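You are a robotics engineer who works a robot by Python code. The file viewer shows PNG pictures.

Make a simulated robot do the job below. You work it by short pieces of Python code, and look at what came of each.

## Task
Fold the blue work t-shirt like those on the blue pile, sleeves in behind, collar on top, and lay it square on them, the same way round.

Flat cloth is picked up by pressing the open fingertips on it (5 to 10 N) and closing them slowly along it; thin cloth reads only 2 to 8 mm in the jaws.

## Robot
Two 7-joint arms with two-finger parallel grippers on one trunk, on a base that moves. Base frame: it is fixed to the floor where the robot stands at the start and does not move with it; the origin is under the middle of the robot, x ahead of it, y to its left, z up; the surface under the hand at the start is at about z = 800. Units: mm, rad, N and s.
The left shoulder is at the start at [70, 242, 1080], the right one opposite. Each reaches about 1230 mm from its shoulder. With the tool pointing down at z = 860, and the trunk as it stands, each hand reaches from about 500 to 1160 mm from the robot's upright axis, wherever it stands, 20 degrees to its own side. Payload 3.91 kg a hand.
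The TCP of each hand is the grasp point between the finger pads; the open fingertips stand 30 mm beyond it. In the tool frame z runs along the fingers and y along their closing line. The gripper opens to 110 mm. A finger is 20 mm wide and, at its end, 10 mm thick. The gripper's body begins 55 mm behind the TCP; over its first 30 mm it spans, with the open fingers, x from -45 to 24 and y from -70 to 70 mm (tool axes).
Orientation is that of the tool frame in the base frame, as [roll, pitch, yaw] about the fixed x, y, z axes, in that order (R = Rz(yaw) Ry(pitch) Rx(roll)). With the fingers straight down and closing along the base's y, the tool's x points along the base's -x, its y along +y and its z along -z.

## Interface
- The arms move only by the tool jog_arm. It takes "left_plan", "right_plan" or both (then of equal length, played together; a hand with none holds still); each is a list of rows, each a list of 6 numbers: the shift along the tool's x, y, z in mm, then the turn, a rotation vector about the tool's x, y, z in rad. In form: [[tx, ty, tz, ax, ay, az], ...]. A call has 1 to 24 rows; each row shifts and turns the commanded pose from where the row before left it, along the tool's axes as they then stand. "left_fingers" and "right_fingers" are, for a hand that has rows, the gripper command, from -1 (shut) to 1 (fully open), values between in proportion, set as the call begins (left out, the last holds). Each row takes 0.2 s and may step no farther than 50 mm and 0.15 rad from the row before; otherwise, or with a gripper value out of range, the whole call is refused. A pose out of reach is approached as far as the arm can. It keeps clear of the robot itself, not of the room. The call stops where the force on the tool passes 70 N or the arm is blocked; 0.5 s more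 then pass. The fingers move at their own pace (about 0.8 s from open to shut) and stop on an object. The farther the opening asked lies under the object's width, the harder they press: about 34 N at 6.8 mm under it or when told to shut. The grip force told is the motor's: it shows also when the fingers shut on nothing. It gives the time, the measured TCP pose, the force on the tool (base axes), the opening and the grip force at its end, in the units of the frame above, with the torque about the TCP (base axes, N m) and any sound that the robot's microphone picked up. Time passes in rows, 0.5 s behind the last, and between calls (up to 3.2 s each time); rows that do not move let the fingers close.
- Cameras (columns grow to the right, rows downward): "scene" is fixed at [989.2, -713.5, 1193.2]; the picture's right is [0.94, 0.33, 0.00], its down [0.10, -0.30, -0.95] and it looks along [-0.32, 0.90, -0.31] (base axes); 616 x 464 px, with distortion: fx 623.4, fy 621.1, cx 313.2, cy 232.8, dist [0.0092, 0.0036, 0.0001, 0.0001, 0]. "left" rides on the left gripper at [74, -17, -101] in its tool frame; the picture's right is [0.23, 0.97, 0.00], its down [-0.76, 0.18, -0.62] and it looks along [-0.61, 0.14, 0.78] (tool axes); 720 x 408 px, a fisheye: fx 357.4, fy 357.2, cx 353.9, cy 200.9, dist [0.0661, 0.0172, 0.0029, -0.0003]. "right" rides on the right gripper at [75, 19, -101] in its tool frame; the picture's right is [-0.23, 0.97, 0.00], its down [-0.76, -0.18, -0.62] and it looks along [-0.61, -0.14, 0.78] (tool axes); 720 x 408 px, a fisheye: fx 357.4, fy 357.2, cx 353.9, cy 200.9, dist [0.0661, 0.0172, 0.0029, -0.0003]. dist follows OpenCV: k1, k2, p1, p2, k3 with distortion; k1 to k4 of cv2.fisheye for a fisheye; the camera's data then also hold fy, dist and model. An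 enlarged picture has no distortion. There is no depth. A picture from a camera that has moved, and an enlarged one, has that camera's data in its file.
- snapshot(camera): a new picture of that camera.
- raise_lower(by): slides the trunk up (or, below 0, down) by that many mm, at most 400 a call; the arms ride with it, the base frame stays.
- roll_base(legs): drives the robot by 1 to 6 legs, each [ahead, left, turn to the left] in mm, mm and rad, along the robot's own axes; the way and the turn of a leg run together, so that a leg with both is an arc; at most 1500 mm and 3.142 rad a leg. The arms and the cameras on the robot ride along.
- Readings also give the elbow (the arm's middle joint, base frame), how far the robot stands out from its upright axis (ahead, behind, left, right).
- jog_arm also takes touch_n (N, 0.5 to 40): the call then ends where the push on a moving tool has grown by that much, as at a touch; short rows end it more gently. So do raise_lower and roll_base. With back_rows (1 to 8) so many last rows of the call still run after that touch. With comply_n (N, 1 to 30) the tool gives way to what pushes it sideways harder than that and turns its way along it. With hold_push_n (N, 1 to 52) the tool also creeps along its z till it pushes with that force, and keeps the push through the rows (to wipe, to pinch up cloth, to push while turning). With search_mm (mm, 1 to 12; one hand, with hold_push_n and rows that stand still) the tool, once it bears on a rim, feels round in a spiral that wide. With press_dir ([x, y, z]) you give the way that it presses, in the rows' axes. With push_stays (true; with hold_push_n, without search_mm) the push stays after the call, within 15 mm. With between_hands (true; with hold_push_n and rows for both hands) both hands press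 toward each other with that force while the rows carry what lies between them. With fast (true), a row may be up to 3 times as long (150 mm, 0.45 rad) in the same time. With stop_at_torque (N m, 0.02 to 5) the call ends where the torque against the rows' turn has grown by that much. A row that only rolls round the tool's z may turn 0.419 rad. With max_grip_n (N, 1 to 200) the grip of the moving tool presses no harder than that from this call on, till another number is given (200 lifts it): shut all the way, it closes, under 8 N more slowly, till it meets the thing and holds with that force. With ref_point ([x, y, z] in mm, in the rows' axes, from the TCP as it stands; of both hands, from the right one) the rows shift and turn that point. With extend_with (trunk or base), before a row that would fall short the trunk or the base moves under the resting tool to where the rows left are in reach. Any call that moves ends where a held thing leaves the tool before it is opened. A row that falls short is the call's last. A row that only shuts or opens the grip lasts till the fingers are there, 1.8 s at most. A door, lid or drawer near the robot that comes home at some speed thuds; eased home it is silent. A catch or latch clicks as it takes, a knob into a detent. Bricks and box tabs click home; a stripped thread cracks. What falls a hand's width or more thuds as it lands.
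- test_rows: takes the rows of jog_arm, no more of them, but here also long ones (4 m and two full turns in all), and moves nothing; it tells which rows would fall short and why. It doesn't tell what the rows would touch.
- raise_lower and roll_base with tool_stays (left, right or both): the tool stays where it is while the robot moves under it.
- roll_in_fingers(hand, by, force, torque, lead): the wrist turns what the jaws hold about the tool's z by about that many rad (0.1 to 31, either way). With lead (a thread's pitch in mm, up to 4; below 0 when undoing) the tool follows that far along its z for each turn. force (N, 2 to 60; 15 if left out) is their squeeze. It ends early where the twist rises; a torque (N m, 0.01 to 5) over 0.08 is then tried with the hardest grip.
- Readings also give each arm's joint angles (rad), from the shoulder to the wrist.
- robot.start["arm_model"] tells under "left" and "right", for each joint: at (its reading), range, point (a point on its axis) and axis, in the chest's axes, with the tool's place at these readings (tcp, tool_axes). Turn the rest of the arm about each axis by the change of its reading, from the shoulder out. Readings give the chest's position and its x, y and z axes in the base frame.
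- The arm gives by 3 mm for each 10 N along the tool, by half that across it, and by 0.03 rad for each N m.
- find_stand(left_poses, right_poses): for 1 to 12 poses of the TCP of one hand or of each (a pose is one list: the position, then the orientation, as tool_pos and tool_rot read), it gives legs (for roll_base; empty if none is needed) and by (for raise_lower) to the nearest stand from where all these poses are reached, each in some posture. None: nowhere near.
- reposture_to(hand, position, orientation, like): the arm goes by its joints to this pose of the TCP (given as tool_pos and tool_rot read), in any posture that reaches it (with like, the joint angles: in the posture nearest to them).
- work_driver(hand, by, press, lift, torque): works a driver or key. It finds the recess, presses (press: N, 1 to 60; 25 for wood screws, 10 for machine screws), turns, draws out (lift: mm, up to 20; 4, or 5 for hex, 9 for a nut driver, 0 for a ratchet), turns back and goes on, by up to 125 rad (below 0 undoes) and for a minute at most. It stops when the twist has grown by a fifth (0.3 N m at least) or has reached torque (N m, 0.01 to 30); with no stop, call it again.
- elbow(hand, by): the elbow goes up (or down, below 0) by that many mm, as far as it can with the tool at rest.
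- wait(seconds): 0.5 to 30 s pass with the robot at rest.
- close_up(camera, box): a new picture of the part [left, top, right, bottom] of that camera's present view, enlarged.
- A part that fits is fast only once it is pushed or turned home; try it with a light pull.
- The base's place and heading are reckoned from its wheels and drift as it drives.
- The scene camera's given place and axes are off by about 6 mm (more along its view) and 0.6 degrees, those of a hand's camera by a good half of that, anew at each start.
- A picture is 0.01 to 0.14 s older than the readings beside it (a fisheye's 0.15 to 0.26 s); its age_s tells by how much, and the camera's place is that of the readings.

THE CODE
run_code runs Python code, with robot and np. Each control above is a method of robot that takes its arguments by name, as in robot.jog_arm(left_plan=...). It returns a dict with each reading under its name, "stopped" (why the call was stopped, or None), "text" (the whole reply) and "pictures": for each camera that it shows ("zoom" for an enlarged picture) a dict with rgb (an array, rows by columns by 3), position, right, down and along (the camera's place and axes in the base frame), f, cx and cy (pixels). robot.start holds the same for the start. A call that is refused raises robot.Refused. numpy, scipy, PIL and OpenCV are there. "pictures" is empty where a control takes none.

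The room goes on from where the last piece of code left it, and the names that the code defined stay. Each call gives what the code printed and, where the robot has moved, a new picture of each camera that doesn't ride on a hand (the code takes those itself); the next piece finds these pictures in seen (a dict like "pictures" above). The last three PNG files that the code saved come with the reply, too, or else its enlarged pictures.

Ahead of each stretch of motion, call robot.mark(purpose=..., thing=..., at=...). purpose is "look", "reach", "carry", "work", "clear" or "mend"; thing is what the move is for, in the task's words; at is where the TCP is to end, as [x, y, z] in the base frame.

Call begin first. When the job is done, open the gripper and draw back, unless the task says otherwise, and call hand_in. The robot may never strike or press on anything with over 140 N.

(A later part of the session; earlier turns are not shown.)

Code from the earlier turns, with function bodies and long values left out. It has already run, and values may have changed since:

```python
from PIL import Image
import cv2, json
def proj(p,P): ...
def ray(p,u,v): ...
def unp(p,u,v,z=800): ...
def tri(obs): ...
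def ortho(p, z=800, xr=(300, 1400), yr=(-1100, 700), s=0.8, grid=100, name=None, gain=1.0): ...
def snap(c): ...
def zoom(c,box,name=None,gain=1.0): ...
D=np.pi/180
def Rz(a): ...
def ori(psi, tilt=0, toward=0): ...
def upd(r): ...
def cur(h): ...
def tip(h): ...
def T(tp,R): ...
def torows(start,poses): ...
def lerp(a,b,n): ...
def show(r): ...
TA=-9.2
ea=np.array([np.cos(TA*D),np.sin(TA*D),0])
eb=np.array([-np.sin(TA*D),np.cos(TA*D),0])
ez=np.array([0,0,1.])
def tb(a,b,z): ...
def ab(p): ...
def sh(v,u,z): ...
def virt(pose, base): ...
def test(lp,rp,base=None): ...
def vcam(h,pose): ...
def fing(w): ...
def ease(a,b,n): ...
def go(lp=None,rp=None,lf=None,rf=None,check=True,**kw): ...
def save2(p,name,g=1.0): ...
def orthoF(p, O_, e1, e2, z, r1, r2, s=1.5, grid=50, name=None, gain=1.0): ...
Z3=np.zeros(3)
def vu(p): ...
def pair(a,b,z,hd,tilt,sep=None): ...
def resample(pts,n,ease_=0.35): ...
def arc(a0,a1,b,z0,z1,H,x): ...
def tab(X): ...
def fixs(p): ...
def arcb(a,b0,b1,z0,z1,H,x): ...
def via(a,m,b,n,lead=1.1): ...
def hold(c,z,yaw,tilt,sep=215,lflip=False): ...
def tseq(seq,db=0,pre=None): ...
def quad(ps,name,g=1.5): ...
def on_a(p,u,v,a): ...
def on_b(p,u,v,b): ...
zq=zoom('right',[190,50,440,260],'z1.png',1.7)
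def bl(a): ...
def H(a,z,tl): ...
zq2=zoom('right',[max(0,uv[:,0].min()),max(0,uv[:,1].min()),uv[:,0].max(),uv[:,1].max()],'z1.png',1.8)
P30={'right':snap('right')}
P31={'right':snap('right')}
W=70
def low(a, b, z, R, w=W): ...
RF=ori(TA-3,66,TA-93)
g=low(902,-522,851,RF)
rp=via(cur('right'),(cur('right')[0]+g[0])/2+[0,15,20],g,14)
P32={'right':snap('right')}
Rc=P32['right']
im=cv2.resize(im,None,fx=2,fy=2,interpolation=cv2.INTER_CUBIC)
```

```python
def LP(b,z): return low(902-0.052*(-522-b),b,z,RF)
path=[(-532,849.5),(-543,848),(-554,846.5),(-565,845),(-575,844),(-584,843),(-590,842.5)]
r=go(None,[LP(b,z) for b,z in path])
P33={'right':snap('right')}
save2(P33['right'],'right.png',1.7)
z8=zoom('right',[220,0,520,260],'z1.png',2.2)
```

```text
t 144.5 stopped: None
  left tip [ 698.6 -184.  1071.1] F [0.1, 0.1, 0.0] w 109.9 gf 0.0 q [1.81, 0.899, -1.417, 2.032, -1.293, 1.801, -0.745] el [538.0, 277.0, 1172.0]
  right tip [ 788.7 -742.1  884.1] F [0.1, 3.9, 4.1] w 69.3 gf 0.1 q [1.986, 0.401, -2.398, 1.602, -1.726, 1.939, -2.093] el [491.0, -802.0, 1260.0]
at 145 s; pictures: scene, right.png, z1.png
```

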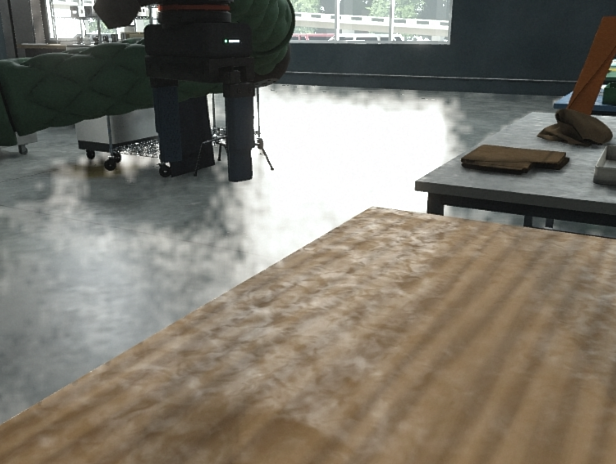

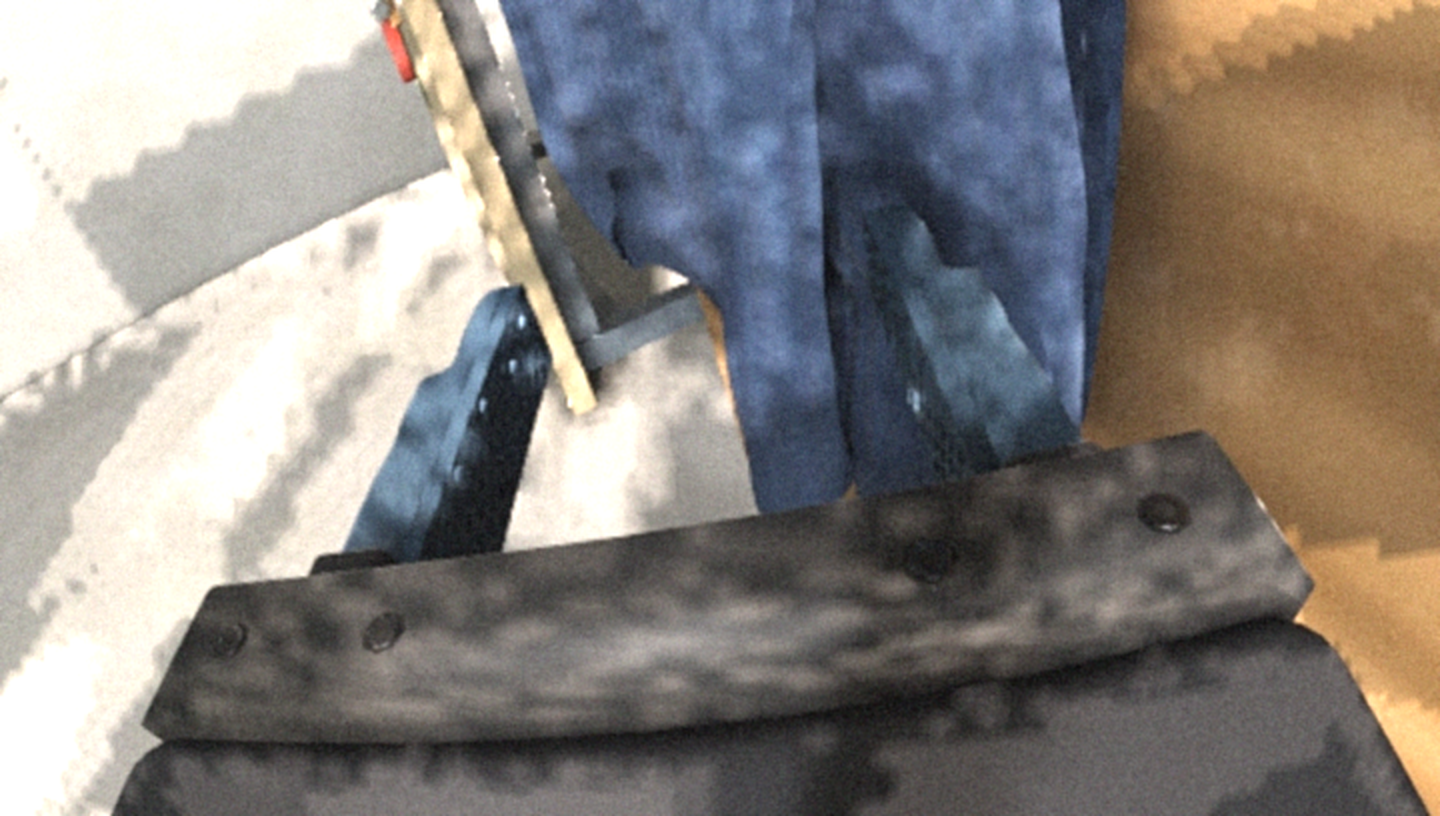

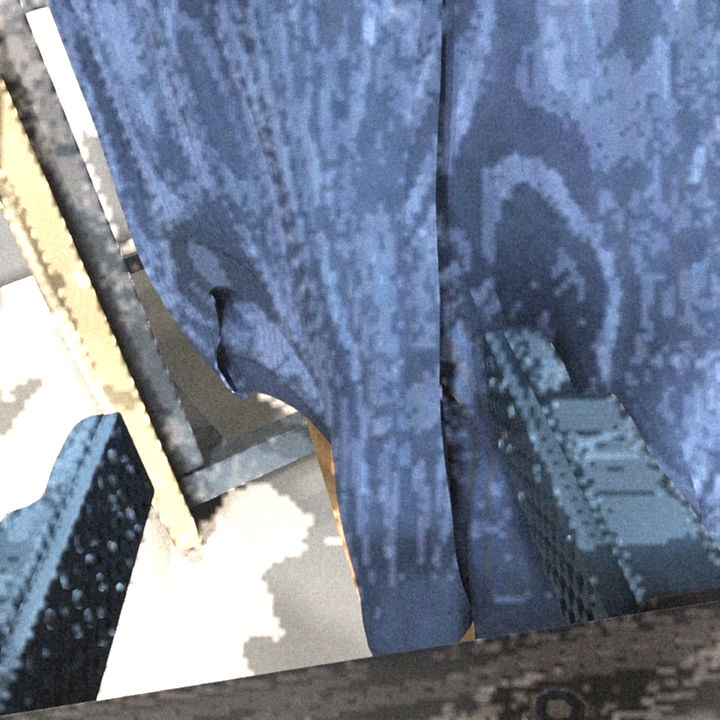

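```python
def sect(p,pts,a=897,scale=2):
    # the ray in the cross-section at a for a curve that runs along the pile
    best=None
    (u0,v0),(u1,v1)=pts
    d0=ray(p,u0/scale,v0/scale); d1=ray(p,u1/scale,v1/scale); nrm=np.cross(d0,d1); nrm/=np.linalg.norm(nrm)
    c=nrm@p['position']-a*(nrm@ea); return np.array([nrm@eb,nrm[2],c])
def zat(l,b): return (l[2]-l[0]*b)/l[1]
def inter(l1,l2): return np.linalg.solve([l1[:2],l2[:2]],[l1[2],l2[2]]).round(1)
gap={29:sect(zq2,((450,278),(490,274)),scale=1),30:sect(P30['right'],((720,497),(800,487))),31:sect(P31['right'],((660,362),(780,340))),32:sect(P32['right'],((735,100),(750,220))),33:sect(P33['right'],((818,100),(825,260)))}
droop={29:sect(zq2,((430,224),(490,213)),scale=1),30:sect(P30['right'],((700,342),(800,312))),31:sect(P31['right'],((660,212),(760,170))),32:sect(P32['right'],((935,120),(962,200))),33:sect(P33['right'],((1078,140),(1086,280)))}
foot={30:sect(P30['right'],((600,325),(820,283))),31:sect(P31['right'],((540,220),(700,186))),32:sect(P32['right'],((941,10),(947,110))),33:sect(P33['right'],((1126,20),(1105,260)))}
for nm,d in (('gap',gap),('droop',droop),('foot',foot)):
    print(nm)
    for k,l in d.items(): print('  ',k,[round(zat(l,b),1) for b in (-540,-550,-560,-570,-580,-590,-600)])
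print(tab(P33['right']['position']),tab(tip('right')))
```

```text
gap
   29 [np.float64(888.5), np.float64(873.4), np.float64(858.3), np.float64(843.3), np.float64(828.2), np.float64(813.1), np.float64(798.0)]
   30 [np.float64(867.1), np.float64(865.6), np.float64(864.0), np.float64(862.4), np.float64(860.8), np.float64(859.2), np.float64(857.6)]
   31 [np.float64(873.1), np.float64(869.3), np.float64(865.4), np.float64(861.6), np.float64(857.7), np.float64(853.8), np.float64(850.0)]
   32 [np.float64(878.0), np.float64(873.7), np.float64(869.4), np.float64(865.1), np.float64(860.8), np.float64(856.5), np.float64(852.2)]
   33 [np.float64(893.2), np.float64(887.2), np.float64(881.1), np.float64(875.0), np.float64(868.9), np.float64(862.8), np.float64(856.8)]
droop
   29 [np.float64(824.6), np.float64(806.8), np.float64(788.9), np.float64(771.1), np.float64(753.3), np.float64(735.4), np.float64(717.6)]
   30 [np.float64(821.1), np.float64(816.8), np.float64(812.5), np.float64(808.2), np.float64(804.0), np.float64(799.7), np.float64(795.4)]
   31 [np.float64(821.4), np.float64(814.3), np.float64(807.3), np.float64(800.2), np.float64(793.2), np.float64(786.1), np.float64(779.1)]
   32 [np.float64(823.9), np.float64(817.3), np.float64(810.7), np.float64(804.1), np.float64(797.4), np.float64(790.8), np.float64(784.2)]
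   33 [np.float64(844.1), np.float64(832.9), np.float64(821.7), np.float64(810.5), np.float64(799.3), np.float64(788.0), np.float64(776.8)]
foot
   30 [np.float64(811.2), np.float64(806.6), np.float64(801.9), np.float64(797.3), np.float64(792.6), np.float64(788.0), np.float64(783.4)]
   31 [np.float64(817.6), np.float64(810.8), np.float64(804.0), np.float64(797.2), np.float64(790.4), np.float64(783.6), np.float64(776.8)]
   32 [np.float64(824.4), np.float64(816.3), np.float64(808.1), np.float64(800.0), np.float64(791.8), np.float64(783.7), np.float64(775.5)]
   33 [np.float64(841.9), np.float64(828.1), np.float64(814.4), np.float64(800.7), np.float64(786.9), np.float64(773.2), np.float64(759.5)]
[ 832.4 -475.   921.9] [ 897.2 -606.5  884.1]
at 145 s; pictures: none, as the robot has not moved
```

```python
A,B=P32['right'],P33['right']
for nm,o in dict(neck=[(A,612/2,214/2),(B,636/2,265/2)],crease=[(A,600/2,131/2),(B,616/2,177/2)],dip=[(A,680/2,240/2),(B,705/2,293/2)],notch=[(A,790/2,358/2),(B,852/2,484/2)]).items():
    X,e=tri(o); print(nm,tab(X),e)
z9=zoom('right',[370,40,570,250],'z1.png',2.0)
a_=cv2.GaussianBlur(np.clip(z9['rgb']*2.0,0,255).astype(np.uint8),(0,0),2.0); Image.fromarray(a_).save('z1.png')
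```

```text
neck [ 959.6 -780.2  861.9] [array([ 1.1, -0.4]), array([-1.3,  0.5])]
crease [ 910.6 -759.9  859.9] [array([-0.5,  0.9]), array([ 0.6, -1.1])]
dip [1000.7 -806.6  824.2] [array([-0.2,  0.6]), array([ 0.2, -0.6])]
notch [ 982.5 -616.9  849. ] [array([-4.2,  2.5]), array([ 5.2, -3.2])]
at 145 s; pictures: z1.png
```

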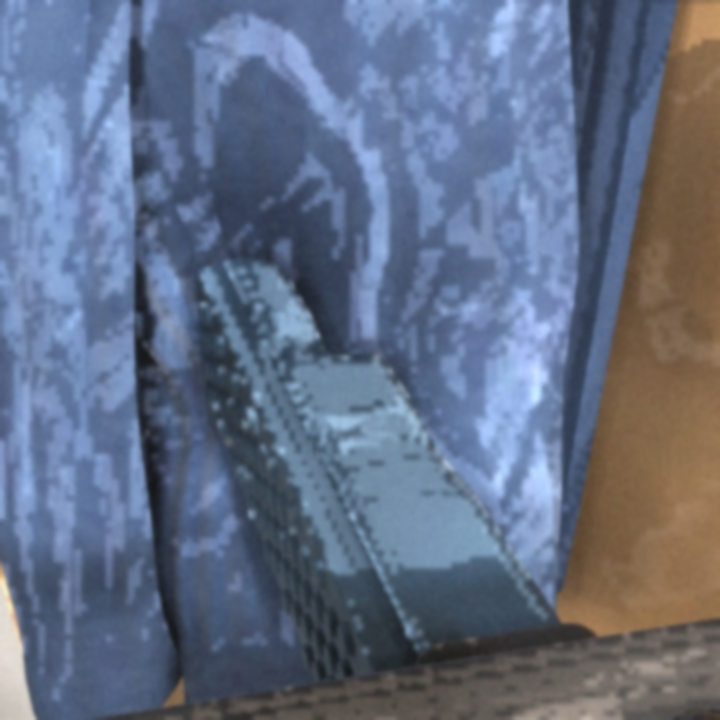

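```python
p,R=cur('right')
dirb=Rz((TA-93)*D)@np.array([1,0,0.])
step=[float(x) for x in R.T@(dirb*4)]+[0,0,0]
r=upd(robot.jog_arm(right_plan=[step]*6,hold_push_n=2.5,press_dir=[float(x) for x in R.T@np.array([0,0,-1.])])); show(r); print(tab(tip('right')))
P34={'right':snap('right')}
save2(P34['right'],'right.png',1.7)
```

```text
t 146.3 stopped: None
  left tip [ 698.9 -184.4 1071. ] F [0.1, -0.1, 0.1] w 109.9 gf 0.1 q [1.81, 0.899, -1.417, 2.032, -1.293, 1.801, -0.747] el [538.0, 277.0, 1172.0]
  right tip [ 783.1 -766.4  884.4] F [0.0, 3.0, 3.0] w 69.3 gf 0.1 q [1.997, 0.433, -2.416, 1.618, -1.749, 1.927, -2.107] el [481.0, -817.0, 1262.0]
[ 895.6 -631.3  884.4]
at 147 s; pictures: scene, right.png
```

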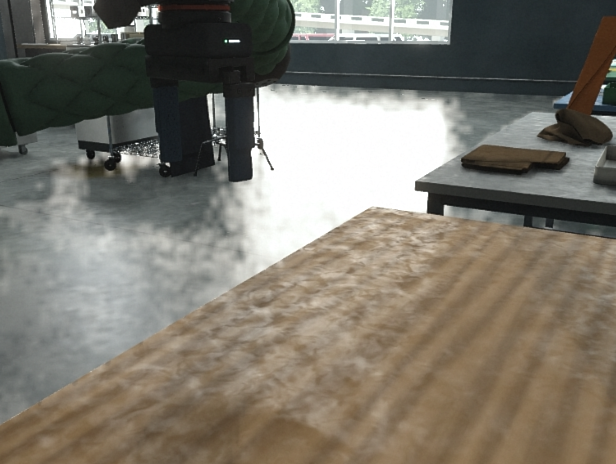

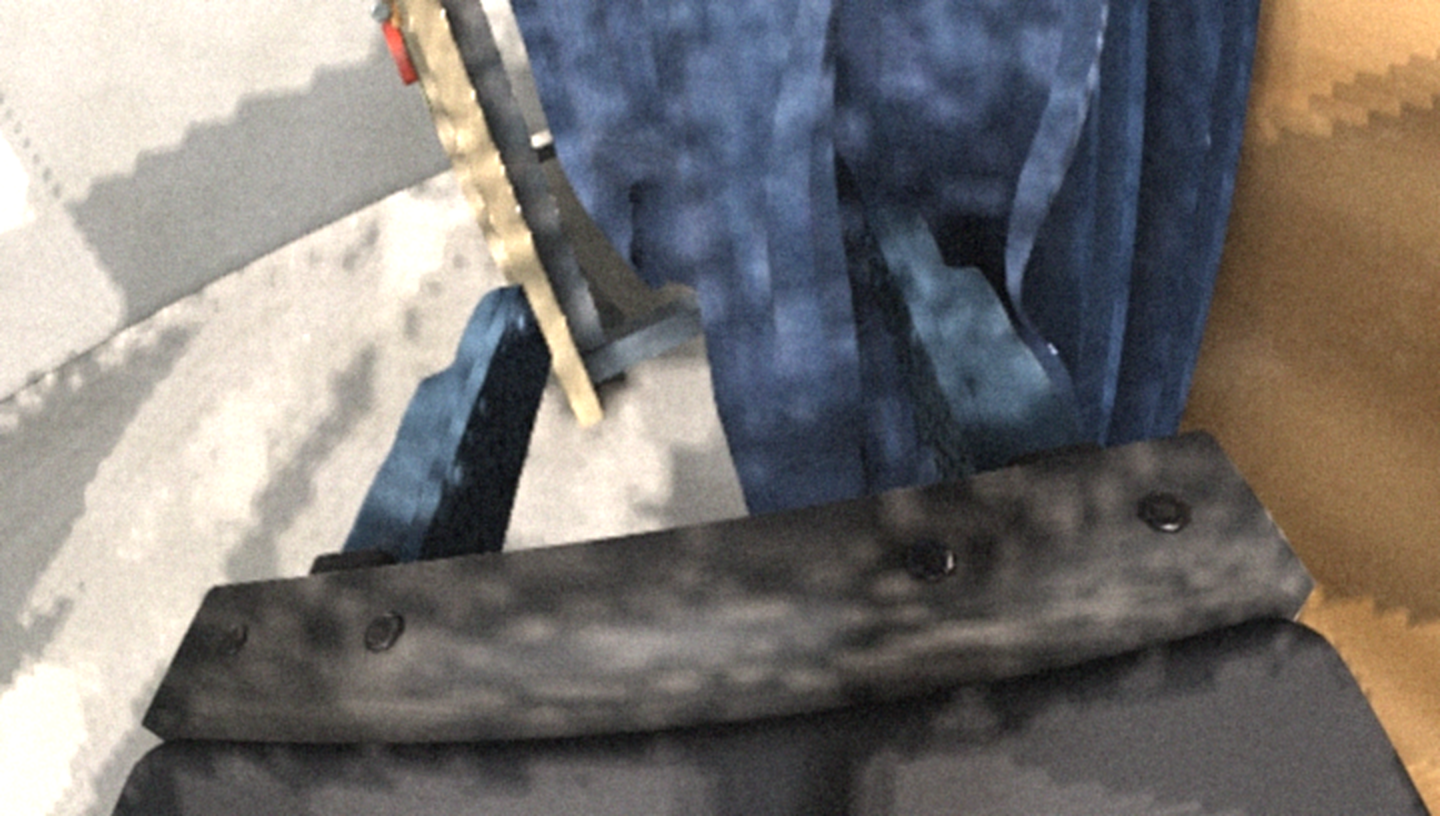

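```python
p,R=cur('right')
rp=[(p-dirb*d+ez*h,R) for d,h in ((0,3),(2,7),(8,12),(18,19),(32,28),(50,40),(72,55))]
gr=(tb(820,-490,1110),ori(TA-90,6,TA-90))
rp+=via(rp[-1],rp[-1][0]+tb(0,60,110),gr,17,lead=1.0)
robot.mark(purpose="clear",thing="folded blue work t-shirt",at=list(gr[0].round()))
r=go(None,rp,rf=110)
P35={'right':snap('right')}
save2(P35['right'],'right.png',1.6)
zq3=zoom('right',[220,20,560,290],'z1.png',1.8)
orthoF(zq3,Z3,ea,eb,862,(550,1100),(-950,-450),s=1.6,name='a.png',gain=1.8)
```

```text
t 151.8 stopped: None
  left tip [ 698.9 -185.3 1071.4] F [0.0, -0.2, -0.3] w 109.9 gf 0.1 q [1.81, 0.899, -1.417, 2.028, -1.292, 1.803, -0.749] el [538.0, 277.0, 1171.0]
  right tip [ 730.3 -619.  1078.7] F [0.9, 1.3, 0.0] w 109.3 gf 0.0 q [2.255, 0.707, -2.058, 1.785, -1.148, 1.546, -0.641] el [342.0, -918.0, 1339.0]
at 152 s; pictures: scene, right.png, z1.png, a.png
```

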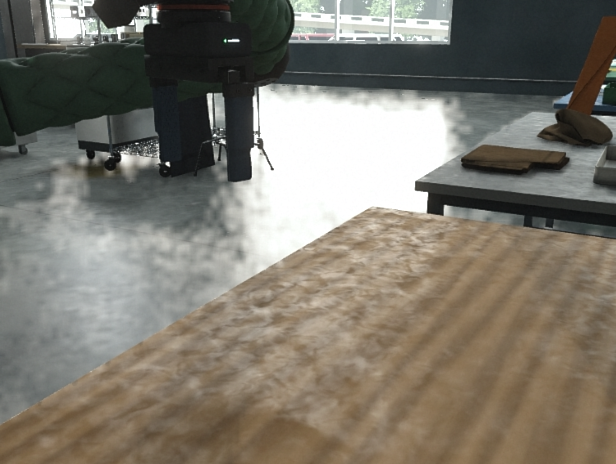

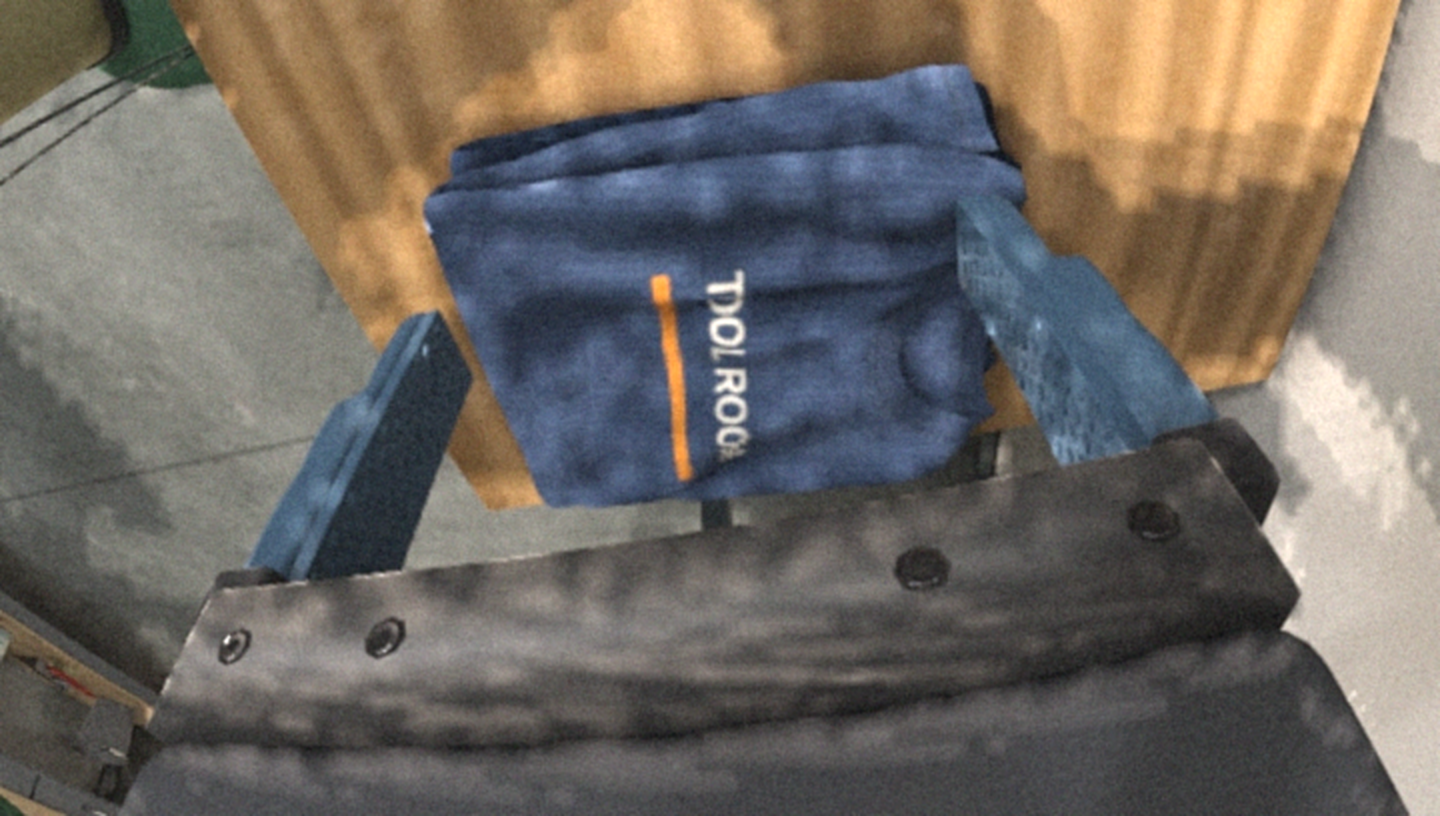

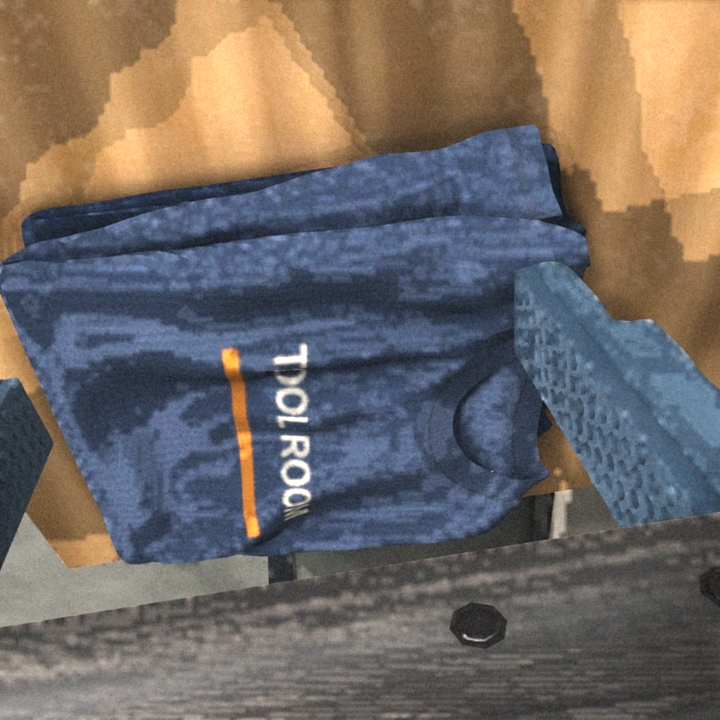

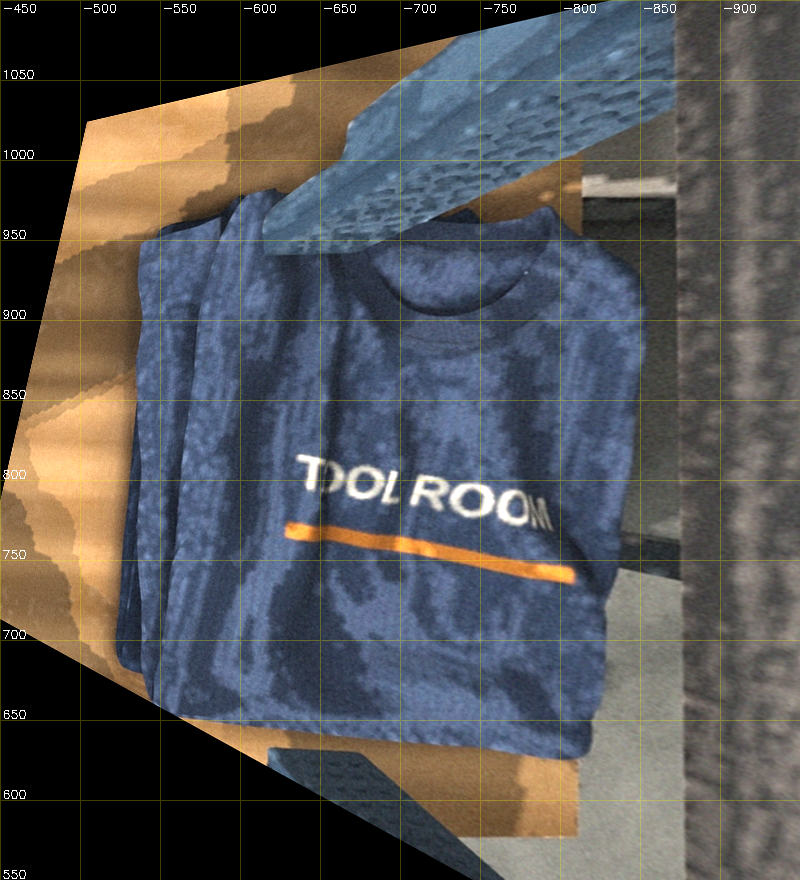

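```python
def pf(X):
    a,b=ab(X); c,s=np.cos(-3*D),np.sin(-3*D); da,db=a-815,b+699
    return [int(round(da*c+db*s)),int(round(-da*s+db*c))]
print('pile lower corner now',tab(unp(zq3,24,218,813)),'before',tab(unp(zq,103,230,813)))
print('table corner now',tab(unp(zq3,66,568,800.5)),'before',tab(unp(zq,174,634,800.5)))
print('pile top outline',[pf(unp(zq,u,v,834)) for u,v in ((84,270),(240,578),(652,508),(688,422),(668,218),(345,207))], 'lower shirt edge',[pf(unp(zq,u,v,805)) for u,v in ((110,223),(325,180))])
print('lower half edge',[[pf(unp(zq3,u,v,z)) for u,v in ((537,126),(440,148),(350,165),(200,203),(30,250))] for z in (820,835)])
print('upper half',[pf(unp(zq3,u,v,864)) for u,v in ((2,268),(250,237),(470,215),(585,240),(548,476),(475,540),(300,551),(128,563))])
print('bar',[(tab(X),e) for X,e in [tri([(zq3,230,349),(zq2,291,397)]),tri([(zq3,252,535),(zq2,306,532)])]])
za=zoom('right',[400,10,540,130],'z1.png',2.0)
zb=zoom('right',[400,130,540,260],'z2.png',2.0)
```

```text
pile lower corner now [ 664.5 -540.9  813. ] before [ 661.6 -544.8  813. ]
table corner now [ 528.6 -882.8  800.5] before [ 527.7 -893.7  800.5]
pile top outline [[-174, 132], [-177, -131], [145, -132], [177, -62], [178, 86], [-6, 134]] lower shirt edge [[-159, 147], [-19, 143]]
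lower half edge [[[140, 151], [88, 149], [37, 149], [-51, 143], [-161, 133]], [[135, 157], [85, 155], [36, 154], [-49, 149], [-154, 139]]]
upper half [[-161, 144], [-22, 137], [95, 128], [158, 103], [160, -85], [110, -151], [-34, -137], [-178, -124]]
bar [(array([ 768.9, -629. ,  861.1]), [array([-1.4, -0.3]), array([1.1, 0.2])]), (array([ 751.6, -756.4,  903.7]), [array([-0.6, -0.9]), array([0.5, 0.7])])]
at 152 s; pictures: z1.png, z2.png
```

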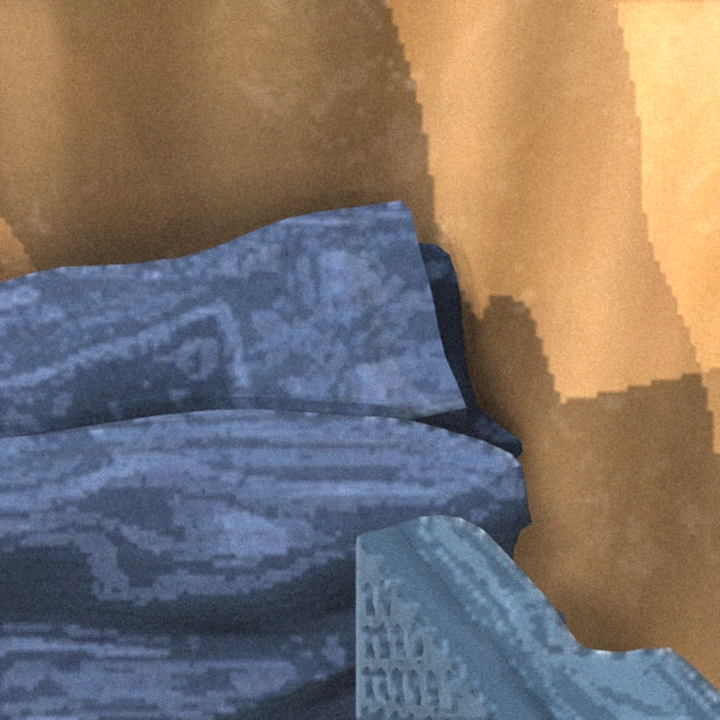

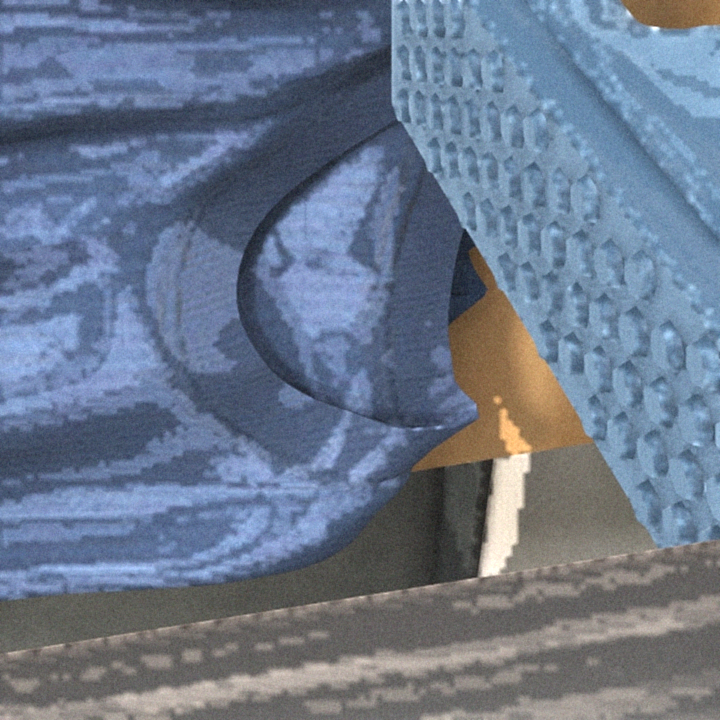

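Request:
hand_in()

```text
Handed in.
```

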